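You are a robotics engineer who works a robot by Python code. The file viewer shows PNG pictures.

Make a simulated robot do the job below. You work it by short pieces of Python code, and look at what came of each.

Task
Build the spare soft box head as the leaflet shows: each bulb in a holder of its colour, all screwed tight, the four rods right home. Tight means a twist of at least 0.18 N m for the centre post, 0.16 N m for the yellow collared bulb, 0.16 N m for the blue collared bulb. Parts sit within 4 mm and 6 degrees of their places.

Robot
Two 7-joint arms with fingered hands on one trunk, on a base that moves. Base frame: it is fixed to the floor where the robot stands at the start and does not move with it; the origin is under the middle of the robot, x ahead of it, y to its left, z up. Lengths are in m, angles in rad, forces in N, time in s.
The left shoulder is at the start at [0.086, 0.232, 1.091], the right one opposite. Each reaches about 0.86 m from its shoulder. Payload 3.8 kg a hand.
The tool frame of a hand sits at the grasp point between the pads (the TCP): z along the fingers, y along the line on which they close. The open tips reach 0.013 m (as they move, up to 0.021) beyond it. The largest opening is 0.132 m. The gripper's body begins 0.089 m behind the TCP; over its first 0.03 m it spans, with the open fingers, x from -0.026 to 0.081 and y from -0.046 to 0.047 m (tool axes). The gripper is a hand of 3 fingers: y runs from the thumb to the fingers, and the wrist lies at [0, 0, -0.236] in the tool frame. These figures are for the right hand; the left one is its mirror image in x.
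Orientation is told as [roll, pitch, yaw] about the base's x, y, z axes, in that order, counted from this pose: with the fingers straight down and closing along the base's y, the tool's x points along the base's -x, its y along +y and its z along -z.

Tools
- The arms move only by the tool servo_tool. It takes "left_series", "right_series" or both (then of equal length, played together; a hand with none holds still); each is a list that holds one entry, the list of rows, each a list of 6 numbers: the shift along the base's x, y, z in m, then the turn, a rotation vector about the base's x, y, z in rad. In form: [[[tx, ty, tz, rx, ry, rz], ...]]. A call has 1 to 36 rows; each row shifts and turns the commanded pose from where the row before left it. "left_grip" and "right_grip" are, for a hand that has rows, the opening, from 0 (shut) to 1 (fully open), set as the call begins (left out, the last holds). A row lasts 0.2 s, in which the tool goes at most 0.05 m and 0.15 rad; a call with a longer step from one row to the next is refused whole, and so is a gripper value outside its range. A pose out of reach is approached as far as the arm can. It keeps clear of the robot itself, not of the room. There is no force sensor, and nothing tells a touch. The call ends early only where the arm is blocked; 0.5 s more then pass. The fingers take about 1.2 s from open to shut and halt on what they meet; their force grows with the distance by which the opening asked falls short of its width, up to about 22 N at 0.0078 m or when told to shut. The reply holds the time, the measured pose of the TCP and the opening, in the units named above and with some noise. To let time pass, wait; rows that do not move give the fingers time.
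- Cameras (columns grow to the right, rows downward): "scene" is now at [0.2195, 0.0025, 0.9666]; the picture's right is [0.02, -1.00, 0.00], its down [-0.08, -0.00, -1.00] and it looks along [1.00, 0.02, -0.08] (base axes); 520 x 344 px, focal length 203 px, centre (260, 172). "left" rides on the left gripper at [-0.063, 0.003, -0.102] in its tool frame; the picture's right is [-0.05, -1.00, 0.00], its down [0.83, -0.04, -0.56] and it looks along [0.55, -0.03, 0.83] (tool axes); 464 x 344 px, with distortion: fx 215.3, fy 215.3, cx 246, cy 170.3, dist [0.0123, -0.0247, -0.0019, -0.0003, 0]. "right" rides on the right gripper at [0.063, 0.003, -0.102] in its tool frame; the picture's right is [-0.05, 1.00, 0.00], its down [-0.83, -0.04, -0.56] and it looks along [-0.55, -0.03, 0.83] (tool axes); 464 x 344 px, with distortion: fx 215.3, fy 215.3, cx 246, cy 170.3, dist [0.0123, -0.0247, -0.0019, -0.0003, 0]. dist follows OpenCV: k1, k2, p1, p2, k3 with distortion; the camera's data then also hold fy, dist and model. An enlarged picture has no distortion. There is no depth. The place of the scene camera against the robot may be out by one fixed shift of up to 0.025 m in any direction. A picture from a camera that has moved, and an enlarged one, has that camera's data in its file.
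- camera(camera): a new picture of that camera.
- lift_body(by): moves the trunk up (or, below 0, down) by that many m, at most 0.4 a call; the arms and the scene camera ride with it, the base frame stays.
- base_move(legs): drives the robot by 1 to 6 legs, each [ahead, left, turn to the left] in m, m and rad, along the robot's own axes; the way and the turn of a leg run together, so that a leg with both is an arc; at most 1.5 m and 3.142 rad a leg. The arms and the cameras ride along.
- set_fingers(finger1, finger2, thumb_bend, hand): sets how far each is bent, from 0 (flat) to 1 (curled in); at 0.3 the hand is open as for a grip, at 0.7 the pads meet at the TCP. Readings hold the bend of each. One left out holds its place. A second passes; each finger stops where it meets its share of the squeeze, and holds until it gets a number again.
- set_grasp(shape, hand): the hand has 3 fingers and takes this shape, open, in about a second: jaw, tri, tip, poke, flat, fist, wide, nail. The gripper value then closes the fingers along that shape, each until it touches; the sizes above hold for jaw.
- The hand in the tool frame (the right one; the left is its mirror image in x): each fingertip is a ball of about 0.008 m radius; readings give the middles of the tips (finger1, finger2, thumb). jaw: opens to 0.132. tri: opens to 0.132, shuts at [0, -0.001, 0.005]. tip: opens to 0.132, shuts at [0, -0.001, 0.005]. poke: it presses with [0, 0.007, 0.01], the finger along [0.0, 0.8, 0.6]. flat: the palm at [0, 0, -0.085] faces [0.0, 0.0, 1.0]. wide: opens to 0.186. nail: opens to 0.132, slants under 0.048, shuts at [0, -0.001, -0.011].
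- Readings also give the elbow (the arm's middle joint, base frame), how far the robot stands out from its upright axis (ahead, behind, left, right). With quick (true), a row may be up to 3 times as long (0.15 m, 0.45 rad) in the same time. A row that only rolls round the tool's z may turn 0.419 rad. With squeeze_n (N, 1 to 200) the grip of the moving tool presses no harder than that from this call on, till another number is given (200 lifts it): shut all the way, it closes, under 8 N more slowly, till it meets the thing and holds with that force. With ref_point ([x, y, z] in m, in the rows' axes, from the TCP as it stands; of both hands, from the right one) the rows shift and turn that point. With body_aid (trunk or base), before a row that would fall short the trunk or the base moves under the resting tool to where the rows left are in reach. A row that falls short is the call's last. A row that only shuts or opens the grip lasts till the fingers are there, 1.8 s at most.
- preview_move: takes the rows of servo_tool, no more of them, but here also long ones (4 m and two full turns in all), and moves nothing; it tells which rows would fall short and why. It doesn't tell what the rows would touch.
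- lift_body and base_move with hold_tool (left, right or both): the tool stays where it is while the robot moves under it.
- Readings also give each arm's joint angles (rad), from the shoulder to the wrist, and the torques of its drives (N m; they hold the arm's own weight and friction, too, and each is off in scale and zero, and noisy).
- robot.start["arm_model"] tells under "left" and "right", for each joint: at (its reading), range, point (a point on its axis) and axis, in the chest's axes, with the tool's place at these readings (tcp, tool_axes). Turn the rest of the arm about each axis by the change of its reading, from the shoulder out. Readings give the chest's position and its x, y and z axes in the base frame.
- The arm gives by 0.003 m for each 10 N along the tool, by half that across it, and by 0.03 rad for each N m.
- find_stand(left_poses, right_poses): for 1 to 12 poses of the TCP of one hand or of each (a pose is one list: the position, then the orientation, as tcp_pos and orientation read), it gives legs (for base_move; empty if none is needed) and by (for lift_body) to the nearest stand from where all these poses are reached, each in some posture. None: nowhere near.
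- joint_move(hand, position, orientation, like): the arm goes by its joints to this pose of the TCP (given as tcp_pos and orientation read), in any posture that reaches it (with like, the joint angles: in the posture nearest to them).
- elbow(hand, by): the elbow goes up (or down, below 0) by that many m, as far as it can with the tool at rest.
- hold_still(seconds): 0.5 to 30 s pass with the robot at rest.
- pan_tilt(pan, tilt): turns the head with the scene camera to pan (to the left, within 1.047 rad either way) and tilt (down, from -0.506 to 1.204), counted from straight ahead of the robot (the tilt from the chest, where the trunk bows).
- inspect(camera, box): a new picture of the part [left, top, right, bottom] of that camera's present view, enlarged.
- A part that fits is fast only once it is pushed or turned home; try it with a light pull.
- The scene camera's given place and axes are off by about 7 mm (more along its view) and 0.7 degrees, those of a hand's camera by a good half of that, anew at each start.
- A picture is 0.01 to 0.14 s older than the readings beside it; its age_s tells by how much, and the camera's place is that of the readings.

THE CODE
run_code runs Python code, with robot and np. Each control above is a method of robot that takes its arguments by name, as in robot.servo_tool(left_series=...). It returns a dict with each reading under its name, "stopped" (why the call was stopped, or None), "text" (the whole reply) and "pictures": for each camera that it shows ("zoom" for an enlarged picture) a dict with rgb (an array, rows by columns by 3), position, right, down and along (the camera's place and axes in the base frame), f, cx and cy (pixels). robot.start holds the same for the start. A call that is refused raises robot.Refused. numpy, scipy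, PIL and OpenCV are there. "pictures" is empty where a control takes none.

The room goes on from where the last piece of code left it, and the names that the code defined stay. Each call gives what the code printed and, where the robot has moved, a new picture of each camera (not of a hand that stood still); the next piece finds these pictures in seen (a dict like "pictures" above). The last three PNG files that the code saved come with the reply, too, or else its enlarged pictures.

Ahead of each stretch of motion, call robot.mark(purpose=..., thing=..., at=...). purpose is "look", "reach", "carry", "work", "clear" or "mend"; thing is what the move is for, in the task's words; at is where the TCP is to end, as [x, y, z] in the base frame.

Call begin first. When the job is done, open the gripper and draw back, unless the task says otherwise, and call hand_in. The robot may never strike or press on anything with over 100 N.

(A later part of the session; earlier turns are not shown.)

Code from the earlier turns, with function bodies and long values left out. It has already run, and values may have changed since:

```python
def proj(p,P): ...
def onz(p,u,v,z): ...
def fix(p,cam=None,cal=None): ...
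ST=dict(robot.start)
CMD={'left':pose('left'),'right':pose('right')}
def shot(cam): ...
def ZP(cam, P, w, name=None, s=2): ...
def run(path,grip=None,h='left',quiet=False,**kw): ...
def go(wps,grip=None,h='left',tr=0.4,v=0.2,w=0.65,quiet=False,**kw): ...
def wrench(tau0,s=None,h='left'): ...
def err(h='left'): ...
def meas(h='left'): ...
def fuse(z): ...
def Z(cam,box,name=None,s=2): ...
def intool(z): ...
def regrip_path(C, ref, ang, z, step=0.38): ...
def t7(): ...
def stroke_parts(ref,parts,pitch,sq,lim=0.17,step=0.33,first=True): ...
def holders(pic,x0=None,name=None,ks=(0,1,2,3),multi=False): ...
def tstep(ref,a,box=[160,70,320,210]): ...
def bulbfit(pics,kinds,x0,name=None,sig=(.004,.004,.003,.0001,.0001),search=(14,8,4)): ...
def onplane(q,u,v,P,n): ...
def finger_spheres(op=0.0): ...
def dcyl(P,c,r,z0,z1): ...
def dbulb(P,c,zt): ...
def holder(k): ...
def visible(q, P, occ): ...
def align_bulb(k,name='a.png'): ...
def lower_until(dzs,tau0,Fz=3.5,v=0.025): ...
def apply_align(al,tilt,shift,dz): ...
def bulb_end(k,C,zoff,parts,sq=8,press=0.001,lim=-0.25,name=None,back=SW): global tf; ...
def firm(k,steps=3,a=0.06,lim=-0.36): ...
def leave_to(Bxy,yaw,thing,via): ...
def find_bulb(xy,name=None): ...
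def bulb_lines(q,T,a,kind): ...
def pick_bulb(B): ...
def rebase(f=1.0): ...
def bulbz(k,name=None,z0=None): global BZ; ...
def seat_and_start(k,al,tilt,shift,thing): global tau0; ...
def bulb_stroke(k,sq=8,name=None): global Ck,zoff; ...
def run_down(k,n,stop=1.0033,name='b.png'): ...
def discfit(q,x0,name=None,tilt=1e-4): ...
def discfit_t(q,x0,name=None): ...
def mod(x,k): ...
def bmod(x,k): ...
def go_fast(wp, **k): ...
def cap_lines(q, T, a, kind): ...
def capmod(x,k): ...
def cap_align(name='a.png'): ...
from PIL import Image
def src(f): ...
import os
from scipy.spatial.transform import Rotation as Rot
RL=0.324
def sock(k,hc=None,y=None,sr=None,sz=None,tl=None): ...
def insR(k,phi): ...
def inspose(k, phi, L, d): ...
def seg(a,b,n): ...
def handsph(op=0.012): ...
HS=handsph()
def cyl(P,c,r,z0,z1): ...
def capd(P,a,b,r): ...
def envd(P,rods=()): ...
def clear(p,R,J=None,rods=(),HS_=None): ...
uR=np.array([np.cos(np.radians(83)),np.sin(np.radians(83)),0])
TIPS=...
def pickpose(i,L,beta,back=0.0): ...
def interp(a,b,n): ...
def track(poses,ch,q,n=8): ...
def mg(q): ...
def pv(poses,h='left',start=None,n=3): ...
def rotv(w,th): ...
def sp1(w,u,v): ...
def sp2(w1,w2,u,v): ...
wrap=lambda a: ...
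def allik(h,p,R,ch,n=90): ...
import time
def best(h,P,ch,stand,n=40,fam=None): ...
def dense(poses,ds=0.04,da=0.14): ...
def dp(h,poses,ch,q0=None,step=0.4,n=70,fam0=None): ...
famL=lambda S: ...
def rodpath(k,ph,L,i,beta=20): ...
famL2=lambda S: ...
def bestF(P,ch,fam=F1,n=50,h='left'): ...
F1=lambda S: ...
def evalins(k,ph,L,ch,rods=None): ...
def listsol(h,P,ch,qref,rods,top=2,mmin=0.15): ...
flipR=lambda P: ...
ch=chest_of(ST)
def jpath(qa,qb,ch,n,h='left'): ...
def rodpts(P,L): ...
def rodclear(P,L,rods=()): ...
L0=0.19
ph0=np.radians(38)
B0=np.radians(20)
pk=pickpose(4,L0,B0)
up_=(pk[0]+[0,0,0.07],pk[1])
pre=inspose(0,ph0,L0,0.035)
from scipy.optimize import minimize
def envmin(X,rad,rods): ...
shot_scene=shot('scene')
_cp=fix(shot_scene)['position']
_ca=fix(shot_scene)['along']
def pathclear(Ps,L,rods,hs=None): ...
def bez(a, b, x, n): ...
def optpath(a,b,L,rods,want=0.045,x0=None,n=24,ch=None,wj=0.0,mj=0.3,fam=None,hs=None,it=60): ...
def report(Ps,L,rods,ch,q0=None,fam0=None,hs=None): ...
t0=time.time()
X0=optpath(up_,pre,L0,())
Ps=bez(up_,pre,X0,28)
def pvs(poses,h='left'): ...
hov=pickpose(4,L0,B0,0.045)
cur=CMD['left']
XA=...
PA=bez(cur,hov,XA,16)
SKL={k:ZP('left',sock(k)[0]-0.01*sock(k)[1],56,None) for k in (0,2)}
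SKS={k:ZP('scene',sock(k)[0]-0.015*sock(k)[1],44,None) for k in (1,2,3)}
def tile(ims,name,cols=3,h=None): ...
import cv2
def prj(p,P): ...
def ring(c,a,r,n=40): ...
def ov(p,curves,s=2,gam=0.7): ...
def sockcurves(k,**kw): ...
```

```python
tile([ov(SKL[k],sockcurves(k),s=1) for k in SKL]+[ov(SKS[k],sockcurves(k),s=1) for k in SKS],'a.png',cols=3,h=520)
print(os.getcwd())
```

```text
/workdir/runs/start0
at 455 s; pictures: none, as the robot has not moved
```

View /workdir/runs/start0/a.png

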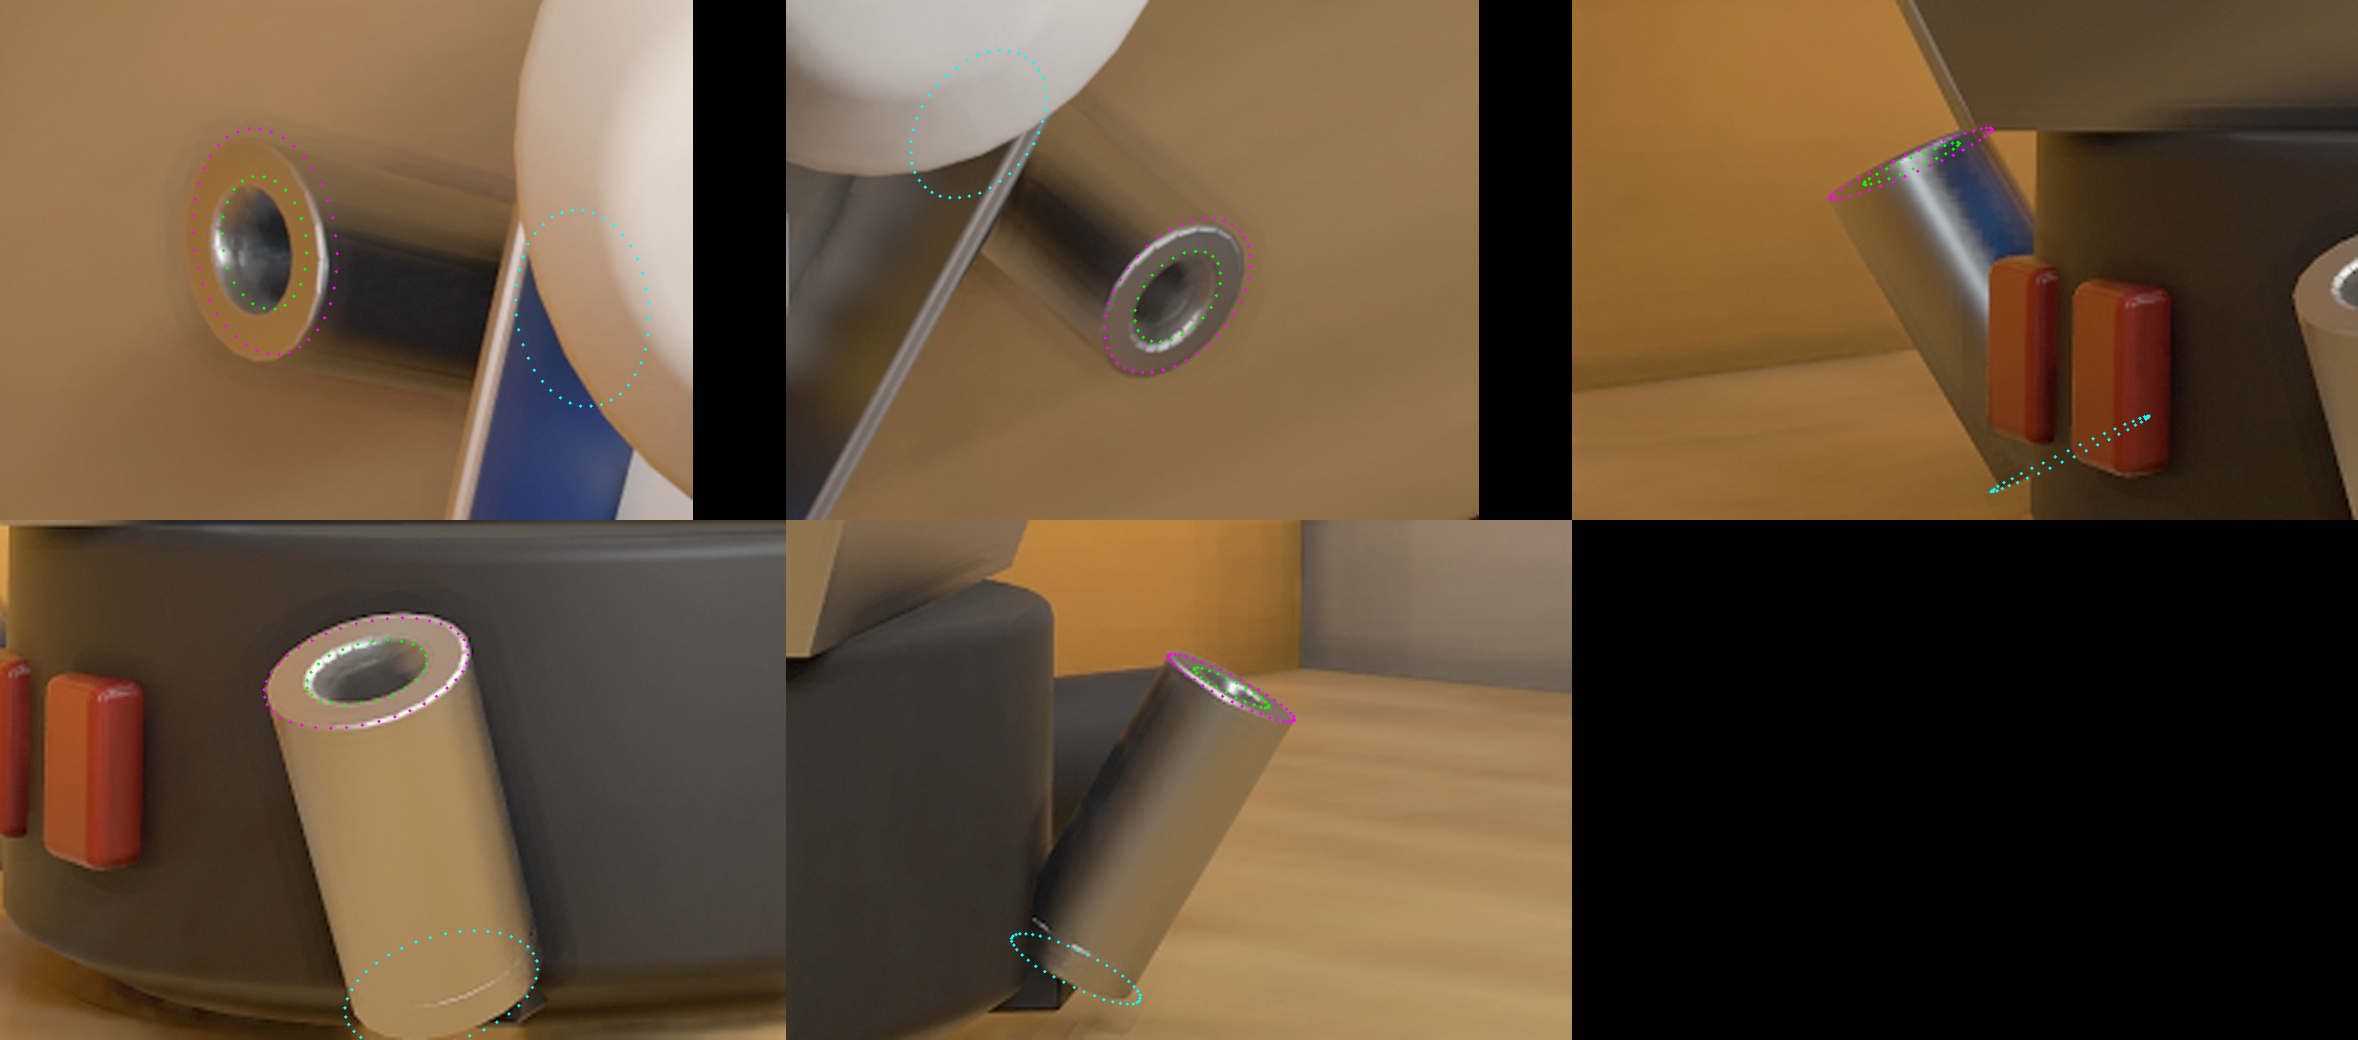

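```python
TILT=np.radians(30)
robot.mark(purpose='reach',thing='first rod',at=[float(x) for x in pk[0]])
go(bez(cur,hov,XA,20)[1:],grip=0.11,v=0.22,w=0.65)
print(err())
h1=fuse(shot('left'))
Image.fromarray(h1['rgb']).resize((1160,860),Image.LANCZOS).save('b.png')
s1=ZP('scene',pk[0]+[0,0,0.01],110,'c.png')
```

```text
t=458.2 tcp [ 0.5652 -0.1886  0.9163] ori [-0.346 -0.002 -1.694] err mm [ 0.7  1.  -0.2] rot [-0.002 -0.003 -0.001] w 0.0153 stopped None
   q [1.859, 1.051, -1.117, 1.63, -1.182, 1.798, -1.841] tau [19.0, 7.15, 9.12, 0.03, 0.2, -0.1, -0.04] elbow [0.5544, 0.0812, 1.099]
(array([ 0.0016,  0.0009, -0.    ]), array([-0.0021, -0.0035,  0.0002]))
at 458 s; pictures: scene, left, b.png, c.png
```

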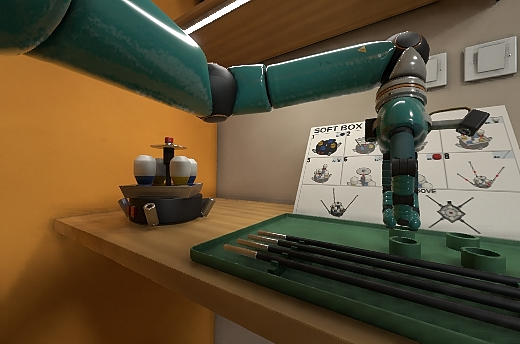

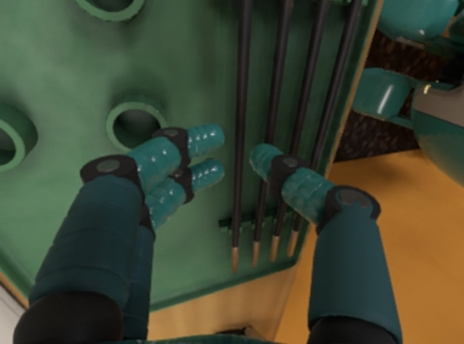

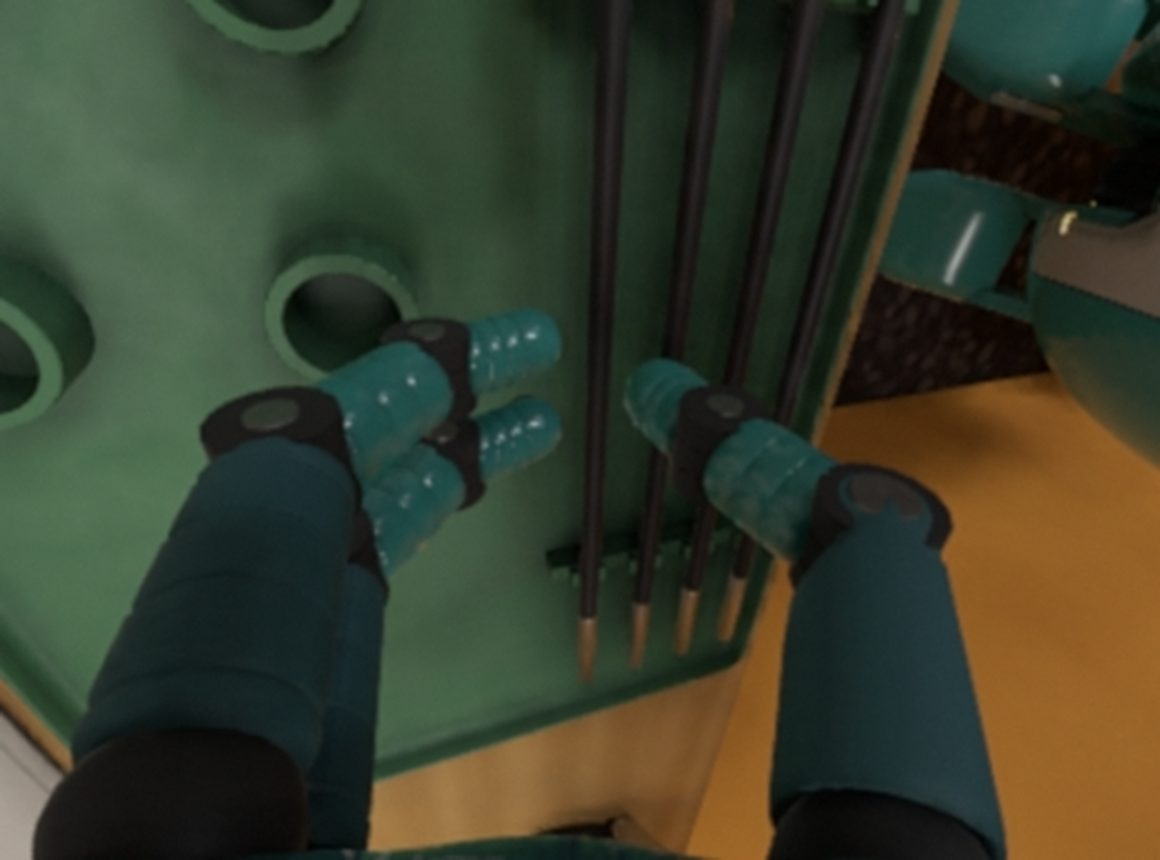

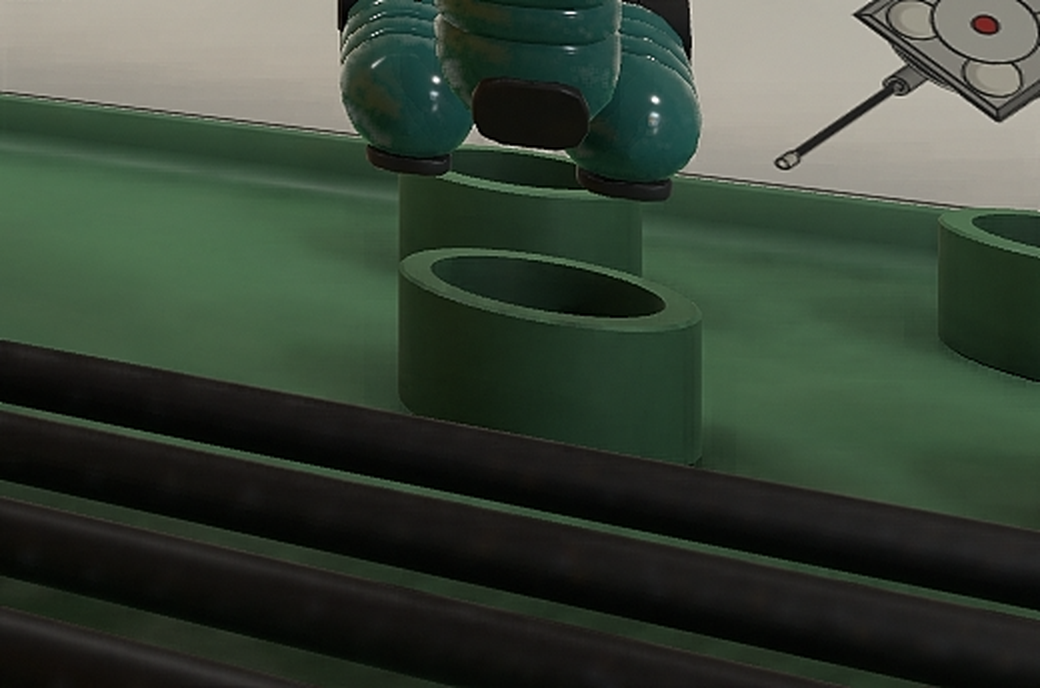

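```python
from scipy.ndimage import map_coordinates, gaussian_filter
from scipy.optimize import least_squares
def linedges(p,A,B,r,n=14,srch=0.003,bl=2.0):
    """silhouette edge points of a cylinder A-B in picture p"""
    q=fix(p) if not p.get('raw') else p
    img=np.stack([gaussian_filter(p['rgb'][...,c].astype(float)**0.6,bl) for c in range(3)],-1); H,W=img.shape[:2]
    d=(B-A)/np.linalg.norm(B-A); out=[]
    for P in np.linspace(A,B,n):
        w=np.cross(d,P-q['position']); w/=np.linalg.norm(w)
        for s in (1,-1):
            ts=np.linspace(r-srch,r+srch,61); uv=prj(p,P+s*np.outer(ts,w))
            if uv.min()<3 or uv[:,0].max()>W-4 or uv[:,1].max()>H-4: continue
            pr=np.stack([map_coordinates(img[...,c],[uv[:,1],uv[:,0]],order=1) for c in range(3)],-1)
            g=np.linalg.norm(np.gradient(pr,axis=0),axis=1); i=g.argmax()
            if i<2 or i>58: continue
            lo,hi=max(i-6,0),min(i+7,61); ww=np.maximum(g[lo:hi]-0.6*g[i],0); t=(ww*ts[lo:hi]).sum()/ww.sum()
            u,v_=prj(p,P+s*t*w)[0]; dr=q['along']+(u-q['cx'])/q['f']*q['right']+(v_-q['cy'])/q['f']*q['down']
            out.append((q['position'],dr/np.linalg.norm(dr),s,u,v_))
    return out
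def fitline(obs,A,B,r,prior=(0.004,0.004,0.004,0.004,0.0005),sig=0.0002):
    d=(B-A)/np.linalg.norm(B-A); e1=np.cross(d,[0,0,1.]) if abs(d[2])<0.95 else np.cross(d,[1.,0,0]); e1/=np.linalg.norm(e1); e2=np.cross(e1,d)
    C=np.array([o[0] for o in obs]); D=np.array([o[1] for o in obs]); S=np.array([o[2] for o in obs])
    def mk(x): return A+x[0]*e1+x[1]*e2,B+x[2]*e1+x[3]*e2,r+x[4]
    def res(x):
        a,b,rr=mk(x); dd=(b-a)/np.linalg.norm(b-a); N=np.cross(dd,D); N/=np.linalg.norm(N,axis=1)[:,None]
        return np.r_[(np.sum((C-a)*N,1)-S*rr)/sig,x/np.array(prior)]
    o=least_squares(res,np.zeros(5),loss='soft_l1',x_scale=1e-3)
    return mk(o.x)+(float(np.median(np.abs(o.fun[:-5]))*sig),)
def dots(p,obs,s=1):
    im=(255*(p['rgb']/255.)**0.6).astype(np.uint8).copy()
    for o in obs: cv2.circle(im,(int(round(o[3])),int(round(o[4]))),3,(255,0,255),-1)
    return im
T4=TIPS[4]
hA=Z('left',[170,0,330,120]); hB=Z('left',[180,190,310,290])
sA=ZP('scene',T4-0.04*uR,80); sB=ZP('scene',T4-0.17*uR,90)
A,B=T4.copy(),T4-0.26*uR
for it in range(2):
    f=lambda s:A+(B-A)*s/0.26
    oo=[linedges(hA,f(0.20),f(0.265),0.004),linedges(hB,f(0.005),f(0.07),0.004),linedges(sA,f(0.005),f(0.07),0.004),linedges(sB,f(0.12),f(0.23),0.004)]
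    A,B,rr,e=fitline(sum(oo,[]),A,B,0.004); print(np.round(A,4),np.round(B,4),round(rr,5),e)
tile([dots(p,o) for p,o in zip([hA,hB,sA,sB],oo)],'a.png',cols=2,h=480)
pm,Rm=meas(); print('in tool',np.round((A-pm)@Rm,4),np.round((B-pm)@Rm,4))
hq=fix(h1)
for uv in [(413/2.5,312/2.5),(266/2.5,318/2.5),(340/2.5,254/2.5)]: print(np.round(onz(hq,*uv,0.875),4))
```

```text
[0.5713 0.001  0.8684] [ 0.5398 -0.2571  0.8705] 0.00383 0.00018353966096081031
[0.5712 0.001  0.8681] [ 0.5399 -0.2571  0.8707] 0.00384 0.00019160141071613253
in tool [ 0.189  -0.0007  0.0513] [-0.071  -0.0011  0.0492]
[ 0.6004 -0.2015  0.875 ]
[ 0.6332 -0.2068  0.875 ]
[ 0.6124 -0.2186  0.875 ]
at 458 s; pictures: a.png
```

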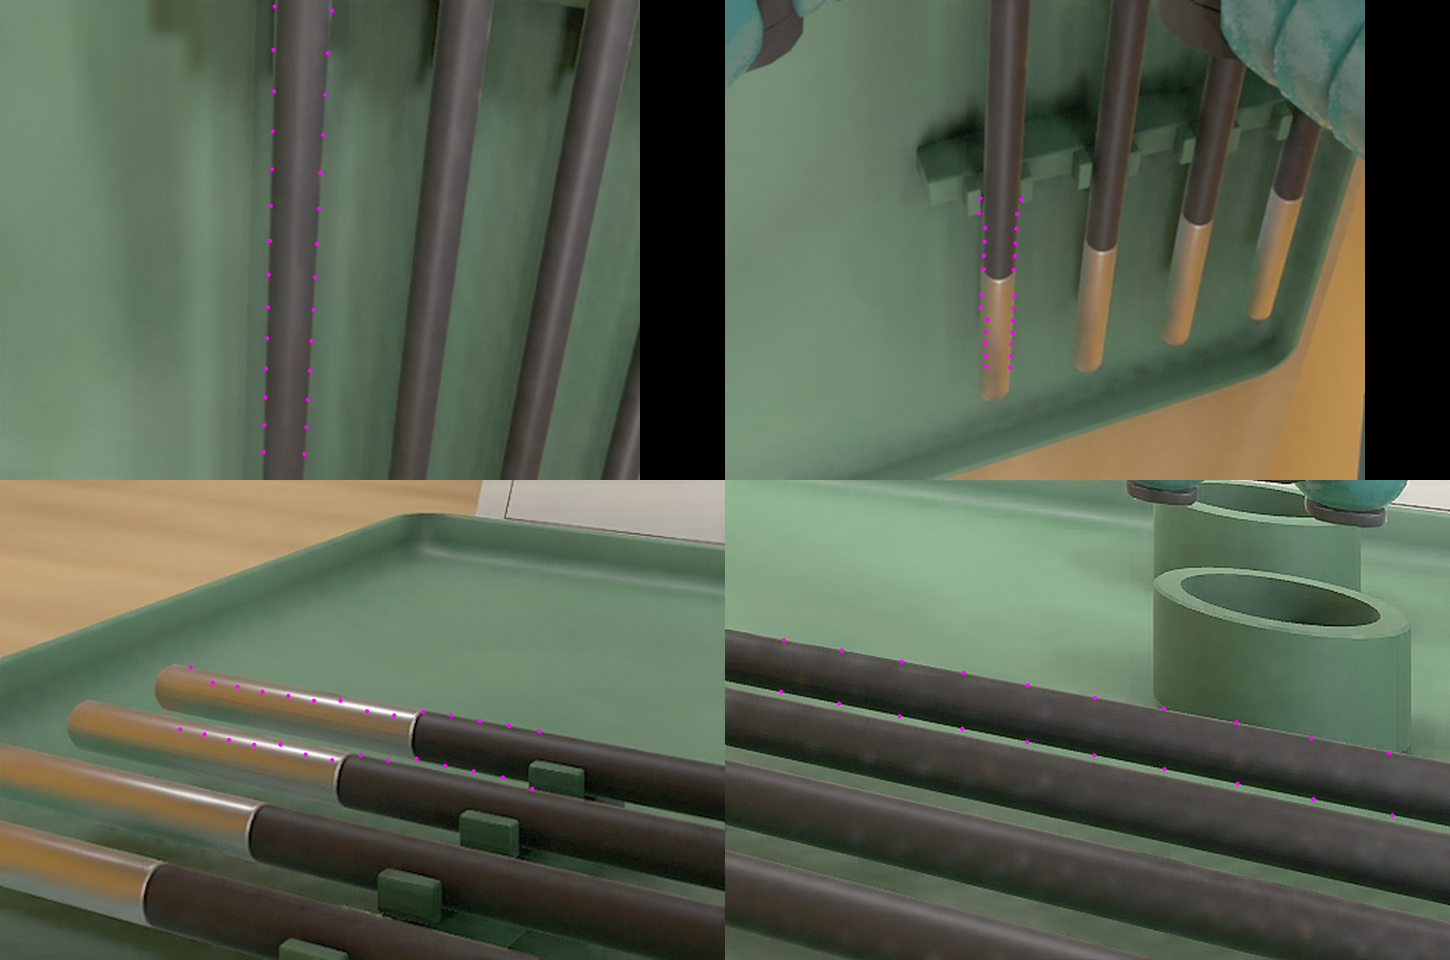

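```python
p,R=CMD['left']
tgt=p+R@np.array([0,-0.0002,0.0442])
print(tgt)
tau0=np.array(ST['left_joint torques'])
go([(p+R@np.array([0,-0.0002,0.028]),R,0.07),(tgt,R,0.035)],grip=0.085,tr=0.3)
print(wrench(tau0))
g1=Z('left',[170,100,310,205],'a.png'); s1=ZP('scene',tgt,70,'c.png')
gi=intool(g1)
gi['raw']=True
pm,Rm=meas(); print('rod in tool',np.round((A+(B-A)*0.19/0.26-pm)@Rm,4))
```

```text
[ 0.5493 -0.1878  0.8751]
t=459.7 tcp [ 0.5487 -0.1874  0.8765] ori [-0.346 -0.002 -1.694] err mm [-0.6  0.4  1.4] rot [-0.002 -0.003 -0.001] w 0.0118 stopped None
   q [1.784, 1.052, -1.133, 1.71, -1.232, 1.719, -1.81] tau [18.29, 7.18, 8.94, 0.26, 0.18, -0.07, -0.05] elbow [0.5552, 0.092, 1.0781]
[-0.49  0.46 -1.   -0.07 -0.04  0.01]
rod in tool [0.0004 0.0009 0.0066]
at 460 s; pictures: scene, left, a.png, c.png
```

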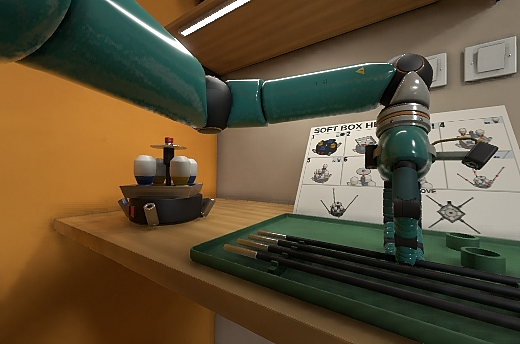

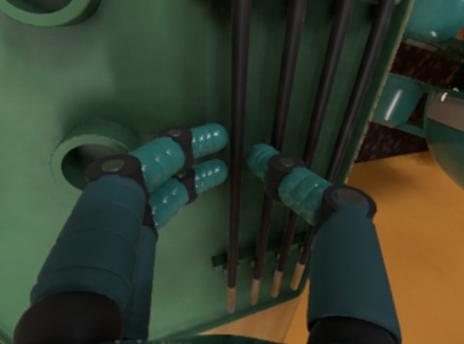

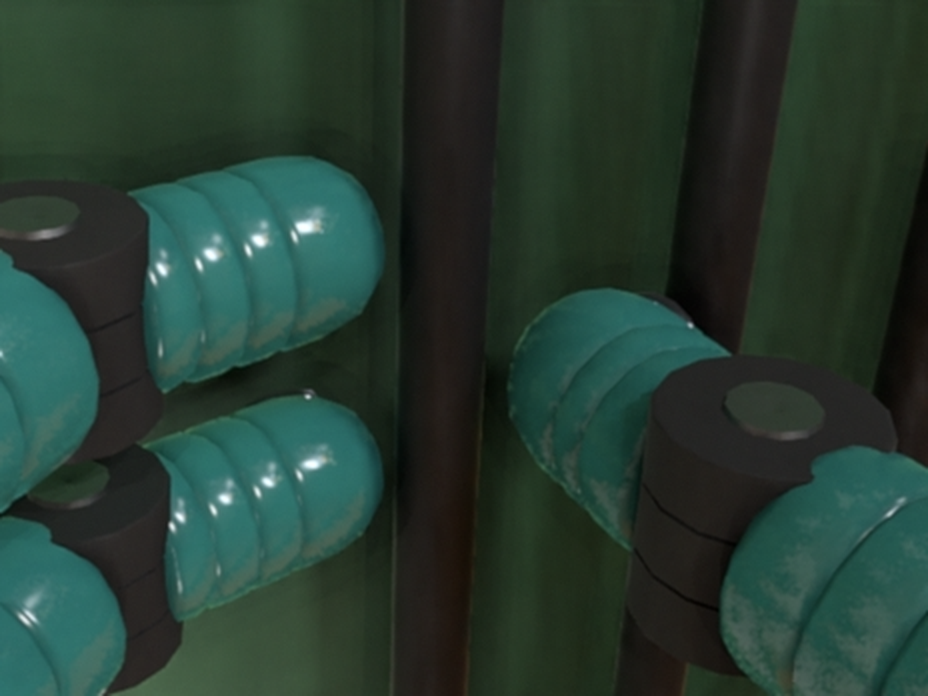

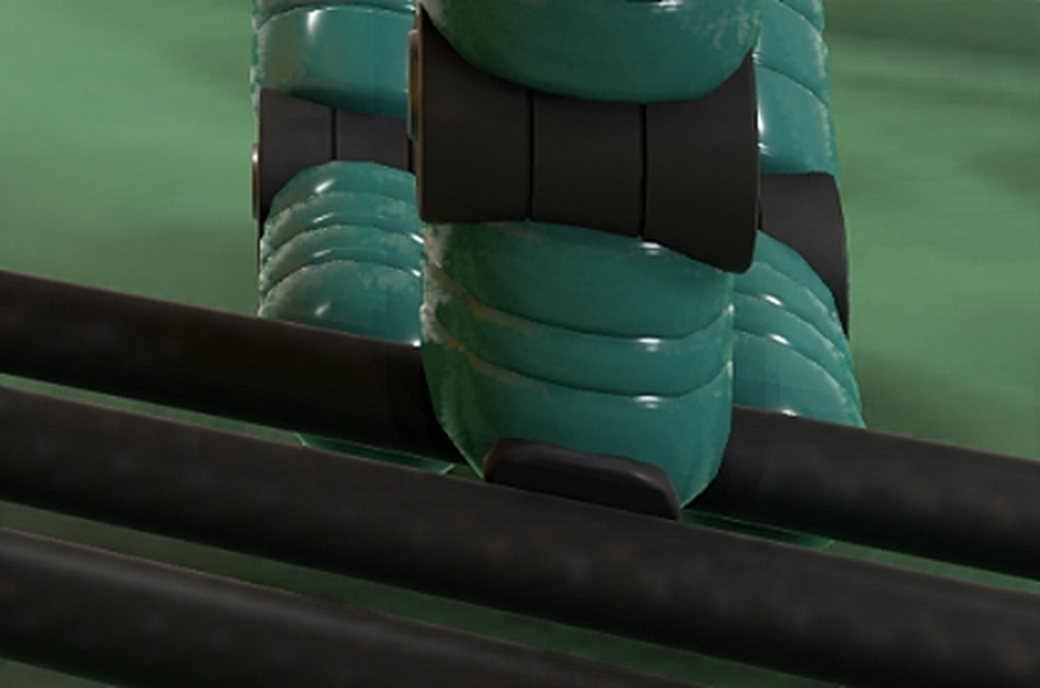

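```python
p,R=CMD['left']
p2=p+R@np.array([0,0.0003,0.002])
run([(p2,R),(p2,R),(p2,R)],grip=0.0,squeeze_n=200)
print(ST['left_fingertips'],wrench(tau0))
g1=Z('left',[170,100,310,205],'a.png')
robot.mark(purpose='carry',thing='first rod',at=[float(x) for x in inspose(0,ph0,L0,0.0)[0]])
if 0.003<ST['left_gripper_width']<0.0095:
    go([(p2+[0,0,0.015],R,0.05),(p2+[0,0,0.06],R,0.12)],tr=0.3)
    print(ST['left_fingertips'])
    s1=Z('scene',[190,130,520,300],'c.png')
```

```text
t=460.8 tcp [ 0.549  -0.1893  0.8737] ori [-0.346 -0.002 -1.694] err mm [ 0.1 -1.6  0.6] rot [-0.002 -0.003 -0.001] w 0.0035 stopped None
   q [1.78, 1.051, -1.134, 1.71, -1.236, 1.716, -1.81] tau [18.03, 6.38, 8.82, 0.09, 0.13, -0.04, -0.09] elbow [0.5577, 0.0919, 1.079]
[[-0.0118, 0.0102, 0.0047], [0.0121, 0.0099, 0.0044], [-0.0004, -0.0097, 0.003]] [-0.25 -0.27 -1.64  0.11  0.01 -0.09]
t=462.2 tcp [ 0.5485 -0.1899  0.9334] ori [-0.35   0.003 -1.691] err mm [-0.4 -2.2  0.3] rot [0.003 0.001 0.002] w 0.0035 stopped None
   q [1.871, 1.058, -1.084, 1.682, -1.15, 1.82, -1.773] tau [19.24, 5.67, 8.93, -0.93, 0.23, 0.15, -0.07] elbow [0.5547, 0.0862, 1.1028]
[[-0.0118, 0.0102, 0.0047], [0.0121, 0.0099, 0.0044], [-0.0004, -0.0097, 0.003]]
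at 462 s; pictures: scene, left, a.png, c.png
```

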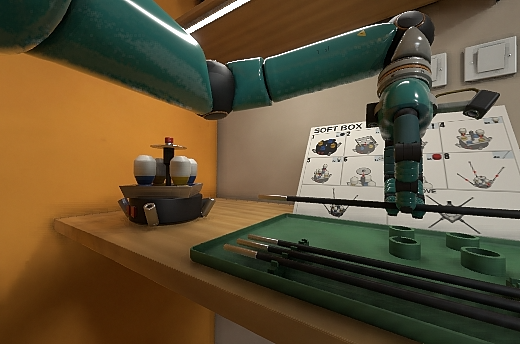

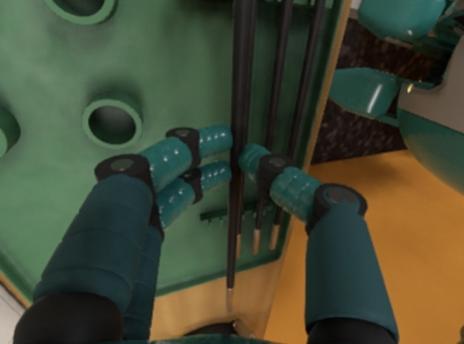

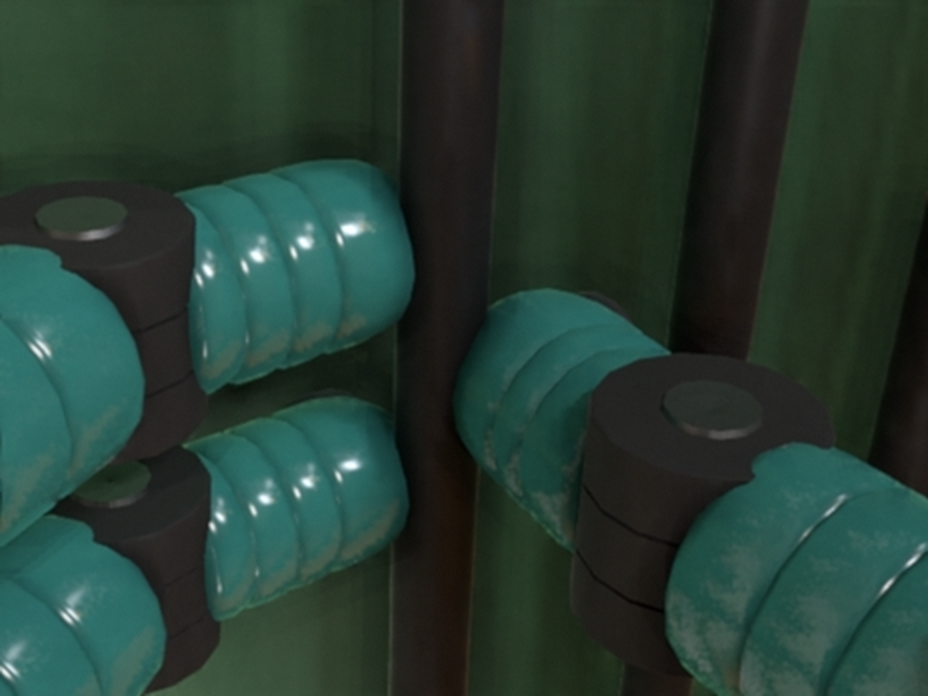

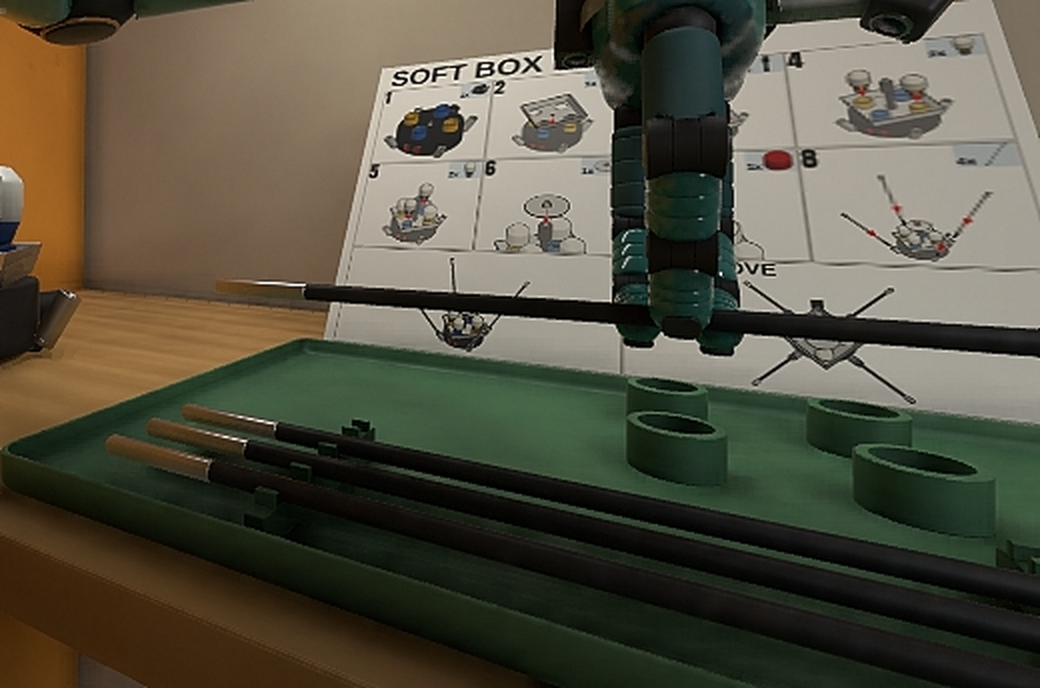

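```python
def junction(p,A,B,s0=0.051,w=0.012):
    """distance from A along A->B of the ferrule's bright/dark step (near side of the rod)"""
    q=fix(p); d=(B-A)/np.linalg.norm(B-A); ss=np.linspace(s0-w,s0+w,241); P=A+np.outer(ss,d)
    e=q['position']-(A+s0*d); e-=(e@d)*d; e/=np.linalg.norm(e); img=gaussian_filter(p['rgb'].astype(float).sum(2)**0.6,1.0); wv=np.cross(d,e); pr=0
    for an in (-0.5,-0.25,0,0.25,0.5):
        uv=prj(p,P+0.004*(np.cos(an)*e+np.sin(an)*wv)); pr=pr+map_coordinates(img,[uv[:,1],uv[:,0]],order=1)
    g=-np.gradient(gaussian_filter(pr,2)); return ss[g.argmax()]
def measrod(At,Bt,name='a.png',segs=((0.056,0.12),(0.11,0.165),(0.22,0.28)),scene=True):
    pm,Rm=meas(); A=pm+Rm@At; B=pm+Rm@Bt; LL=np.linalg.norm(B-A); f=lambda s:A+(B-A)*s/LL
    pics=[(Z('left',[170,0,320,112]),(Lg+0.02,Lg+0.075)),(ZP('left',f(0.07),110),(0.056,Lg-0.03))]
    if scene: pics+=[(ZP('scene',f((a+b)/2-(0.025 if a<0.06 else 0)),85),(a,b)) for a,b in segs]
    for it in range(3):
        oo=[linedges(p,f(a),f(b),0.004,srch=0.003 if it else 0.0038) for p,(a,b) in pics]
        A,B,rr,e=fitline(sum(oo,[]),A,B,0.004)
    js=[junction(p,A,B) for p,(a,b) in pics if a<0.06]
    print('r %.4f res %.5f junction'%(rr,e),np.round(js,4))
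    A=A+(B-A)/LL*(js[-1]-0.051)
    ims=[]
    for (p,_),o in zip(pics,oo):
        im=dots(p,o)
        for u,v_ in prj(p,ring(A,(B-A)/np.linalg.norm(B-A),0.004,16)): cv2.circle(im,(int(u),int(v_)),2,(0,255,0),-1)
        ims.append(im)
    tile(ims,name,cols=2,h=420)
    At,Bt=(A-pm)@Rm,(B-pm)@Rm; d=(At-Bt)/np.linalg.norm(At-Bt)
    print('tip in tool',np.round(At,4),'dir',np.round(d,4),'at grip',np.round(At-d*At[0]/d[0],4))
    return At,Bt
Lg=0.19
RA,RB=measrod(np.array([0.19,0,0.004]),np.array([-0.1,0,0.004]))
```

```text
r 0.0039 res 0.00006 junction [0.047  0.0496]
tip in tool [0.1914 0.0031 0.0062] dir [0.9998 0.0149 0.0097] at grip [0.     0.0002 0.0043]
at 462 s; pictures: a.png
```

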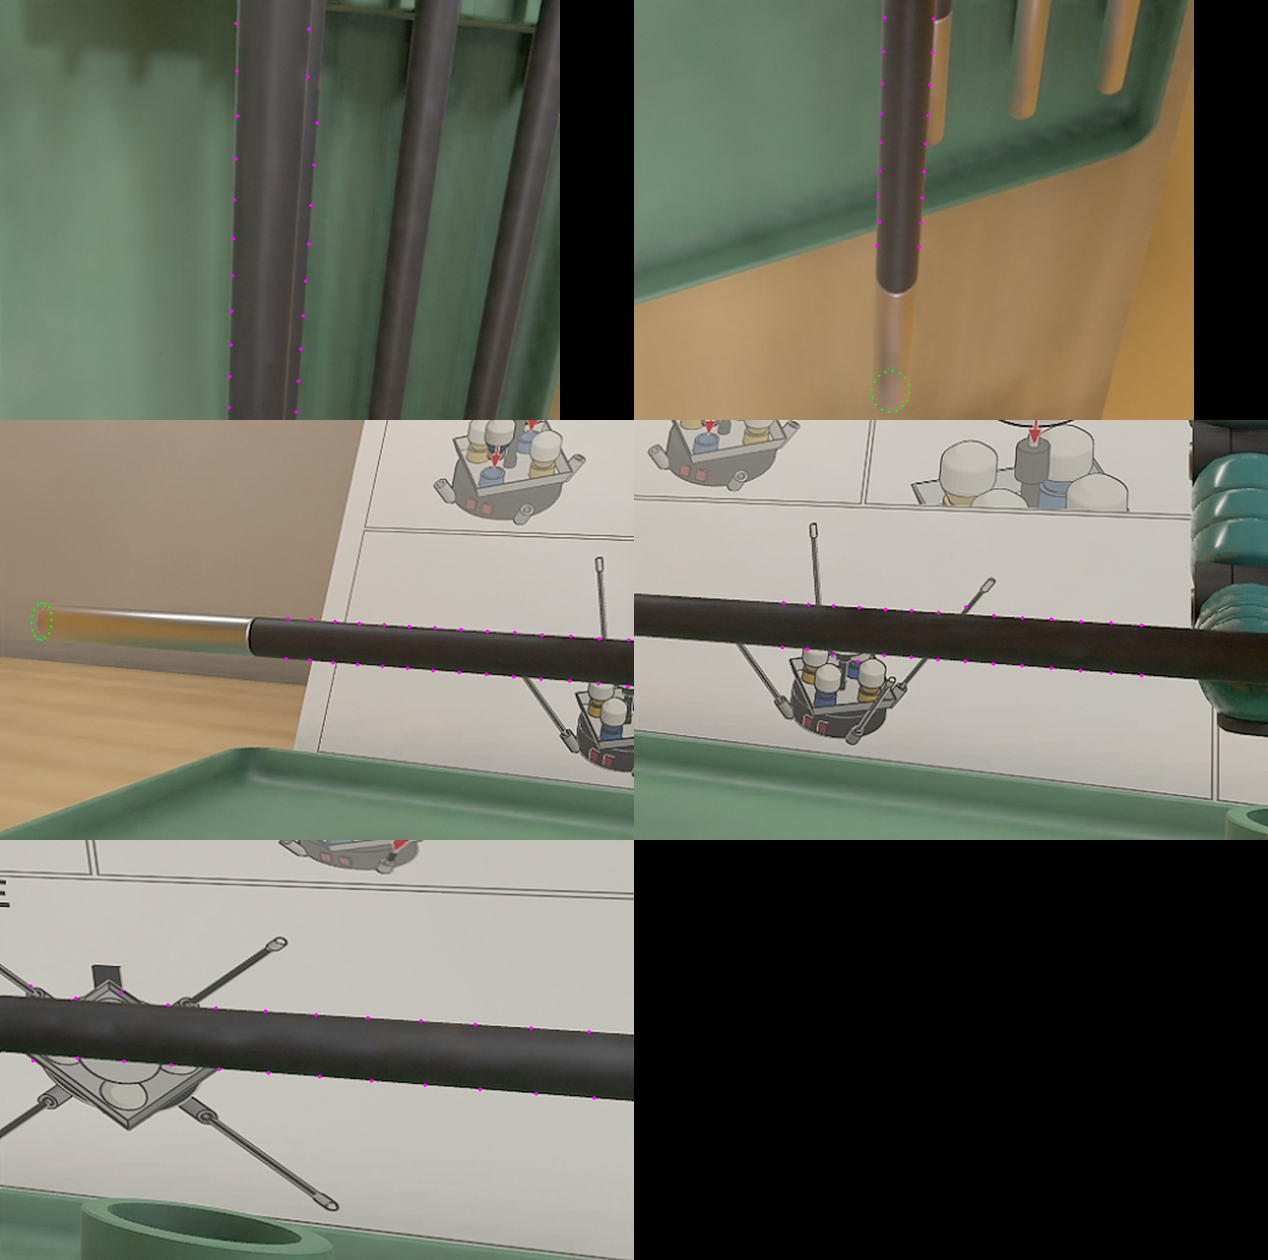

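```python
def rodpose(k,phi,At,Bt,d,off=np.zeros(3),sk=None):
    m,a,n,t=sk or sock(k); R=insR(k,phi); dr=(At-Bt)/np.linalg.norm(At-Bt)
    w=np.cross(R@dr,-a); R=Rot.from_rotvec(w/np.linalg.norm(w)*np.arcsin(np.linalg.norm(w))).as_matrix()@R
    return m+off+a*d-R@At,R
cur=CMD['left']; pre=rodpose(0,ph0,RA,RB,0.03); near=rodpose(0,ph0,RA,RB,0.010)
X0=optpath(cur,pre,0.1914,(),x0=X0); Ps=bez(cur,pre,X0,28)
c,k_=pathclear(Ps,0.1914,()); print(np.round(c,3))
t=pvs(Ps[1:]+[near,rodpose(0,ph0,RA,RB,-0.045)]); print(t)
if 'every row' in t and c.min()>0.035:
    go([(p,R) for p,R in Ps[1:]]+[(near[0],near[1],0.06)],v=0.18,w=0.55)
    print(err(),ST['left_fingertips'])
    I0=ZP('left',sock(0)[0]+0.012*sock(0)[1],50,'a.png')
```

```text
[0.06  0.079 0.098 0.117 0.108 0.099 0.094 0.093 0.091 0.081 0.069 0.053 0.042 0.047 0.044 0.044 0.048 0.049 0.053 0.057 0.051 0.047 0.045 0.044 0.046 0.047
 0.043 0.041 0.043]
every row is in reach
t=468.9 tcp [0.8141 0.3851 1.074 ] ori [ 0.64  -1.048  0.572] err mm [-0.2 -0.1 -0.1] rot [ 0.003  0.002 -0.001] w 0.0036 stopped None
   q [1.791, 1.672, -1.262, 1.21, -2.534, 1.644, -0.374] tau [11.89, 9.27, 7.6, -1.31, -0.77, -0.11, -0.11] elbow [0.4638, 0.2464, 1.1426]
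(array([ 0.0002, -0.0006, -0.0003]), array([0.0023, 0.0022, 0.0006])) [[-0.0119, 0.0084, 0.005], [0.0117, 0.0088, 0.0044], [-0.0001, -0.0097, 0.0035]]
at 469 s; pictures: scene, left, a.png
```

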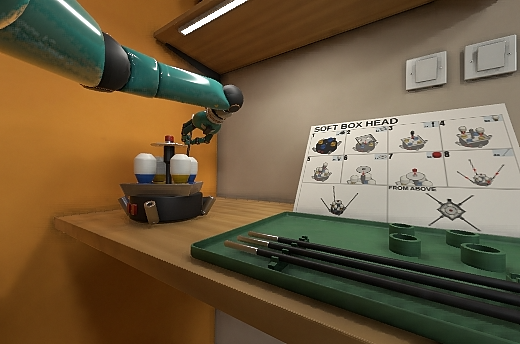

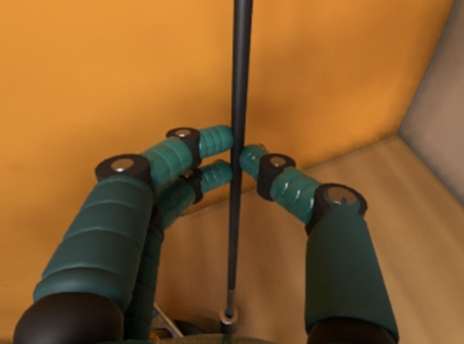

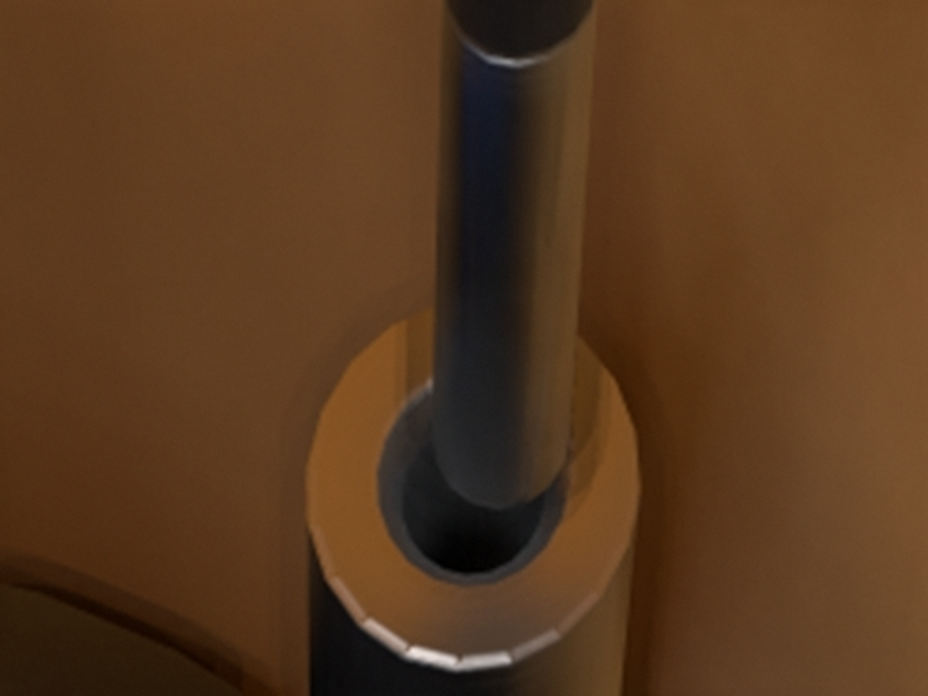

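```python
def ringfit(p,c,a,r,srch=0.002,arcs=None,n=48,bl=1.5):
    q=fix(p); img=np.stack([gaussian_filter(p['rgb'][...,k].astype(float)**0.6,bl) for k in range(3)],-1); H,W=img.shape[:2]
    for it in range(3):
        D=(ring(c,a,1.0,n)-c); pts=[]; uvs=[]
        for d in D:
            if arcs is not None and not arcs(prj(p,c+r*d)[0]-prj(p,c)[0]): continue
            s=srch/(1+it); ts=np.linspace(r-s,r+s,41); uv=prj(p,c+np.outer(ts,d))
            if uv.min()<2 or uv[:,0].max()>W-3 or uv[:,1].max()>H-3: continue
            pr=np.stack([map_coordinates(img[...,k],[uv[:,1],uv[:,0]],order=1) for k in range(3)],-1); g=np.linalg.norm(np.gradient(pr,axis=0),axis=1); i=g.argmax()
            if 0<i<40: pts.append(c+ts[i]*d); uvs.append(uv[i])
        pts=np.array(pts); e1=D[0]; e2=np.cross(a,e1)
        o=least_squares(lambda x:(np.linalg.norm(pts-(c+x[0]*e1+x[1]*e2),axis=1)-r)/1e-4,np.zeros(2),loss='cauchy',x_scale=1e-3); c=c+o.x[0]*e1+o.x[1]*e2
    return c,np.array(uvs)
def align(p,k,At,Bt,tipuv,mouthuv,name='b.png'):
    pm,Rm=p['tcp'],p['tR']; m,a,n,t=sock(k); tip=pm+Rm@At; dr=Rm@(At-Bt); dr/=np.linalg.norm(dr); q=fix(p)
    m2=onplane(q,*mouthuv,m,a); t2=onplane(q,*tipuv,tip,a)
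    d=(t2-m2)@a; cor=m2-(t2-d*a)
    im=ov(p,[ring(m2,a,0.01),ring(m2,a,0.00575),ring(t2,a,0.004,24)],s=1)
    Image.fromarray(im).save(name)
    print('d %.4f'%d,'corr tool',np.round(cor@Rm*1000,2),'mouth vs model (tool)',np.round((m2-m)@Rm*1000,1),'tip vs model',np.round((t2-tip)@Rm*1000,1),'angle',np.round(np.cross(dr,-a)@Rm,4))
    return cor,d
cor,d=align(I0,0,RA,RB,(502,438),(473.5,488))
```

```text
d 0.0097 corr tool [-0.03  1.55  1.26] mouth vs model (tool) [ 0.  -0.1 -2.1] tip vs model [ 0.  -1.6 -3.1] angle [ 0.      0.0009 -0.0023]
at 469 s; pictures: b.png
```

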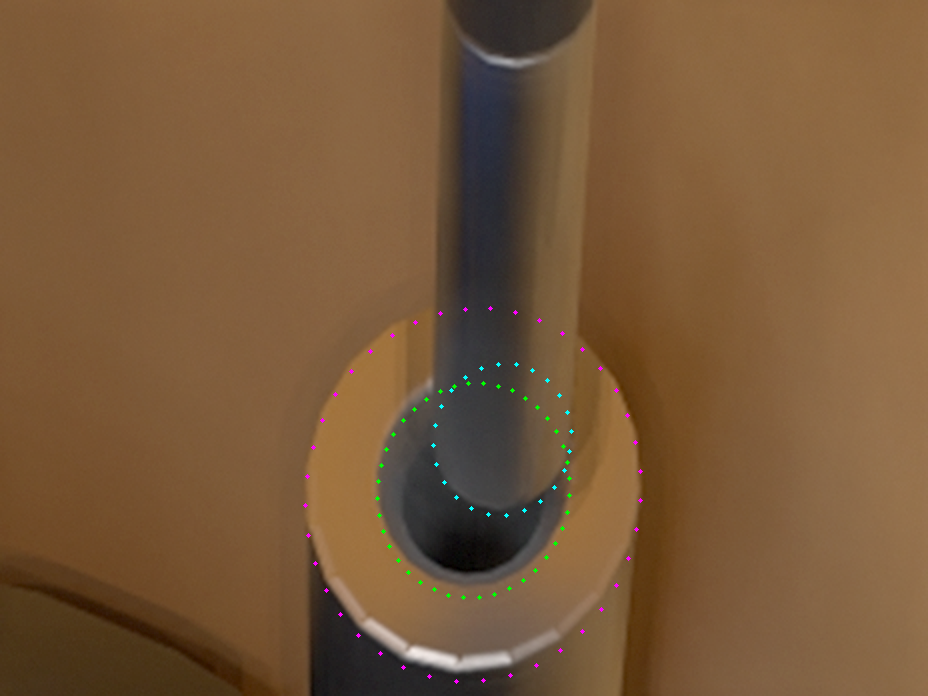

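```python
cor,d=align(I0,0,RA,RB,(502,435),(473.5,478))
m,a,n,t=sock(0); p,R=CMD['left']
go([(p+cor-a*0.002,R),(p+cor-a*(d-0.002),R)],v=0.025,tr=0.2)
tau0=np.array(ST['left_joint torques'])
I1=ZP('left',sock(0)[0]+0.012*sock(0)[1],50,'a.png')
```

```text
d 0.0097 corr tool [-0.03  1.57  1.64] mouth vs model (tool) [ 0.  -0.1 -1.5] tip vs model [ 0.  -1.6 -3. ] angle [ 0.      0.0009 -0.0023]
t=469.8 tcp [0.8097 0.3844 1.0692] ori [ 0.64  -1.048  0.571] err mm [-0.4 -0.9  1.9] rot [ 0.003  0.002 -0.002] w 0.0036 stopped None
   q [1.773, 1.689, -1.265, 1.244, -2.524, 1.651, -0.349] tau [11.34, 9.52, 7.83, -1.43, -0.76, -0.04, -0.06] elbow [0.4614, 0.255, 1.1426]
at 470 s; pictures: scene, left, b.png, a.png
```

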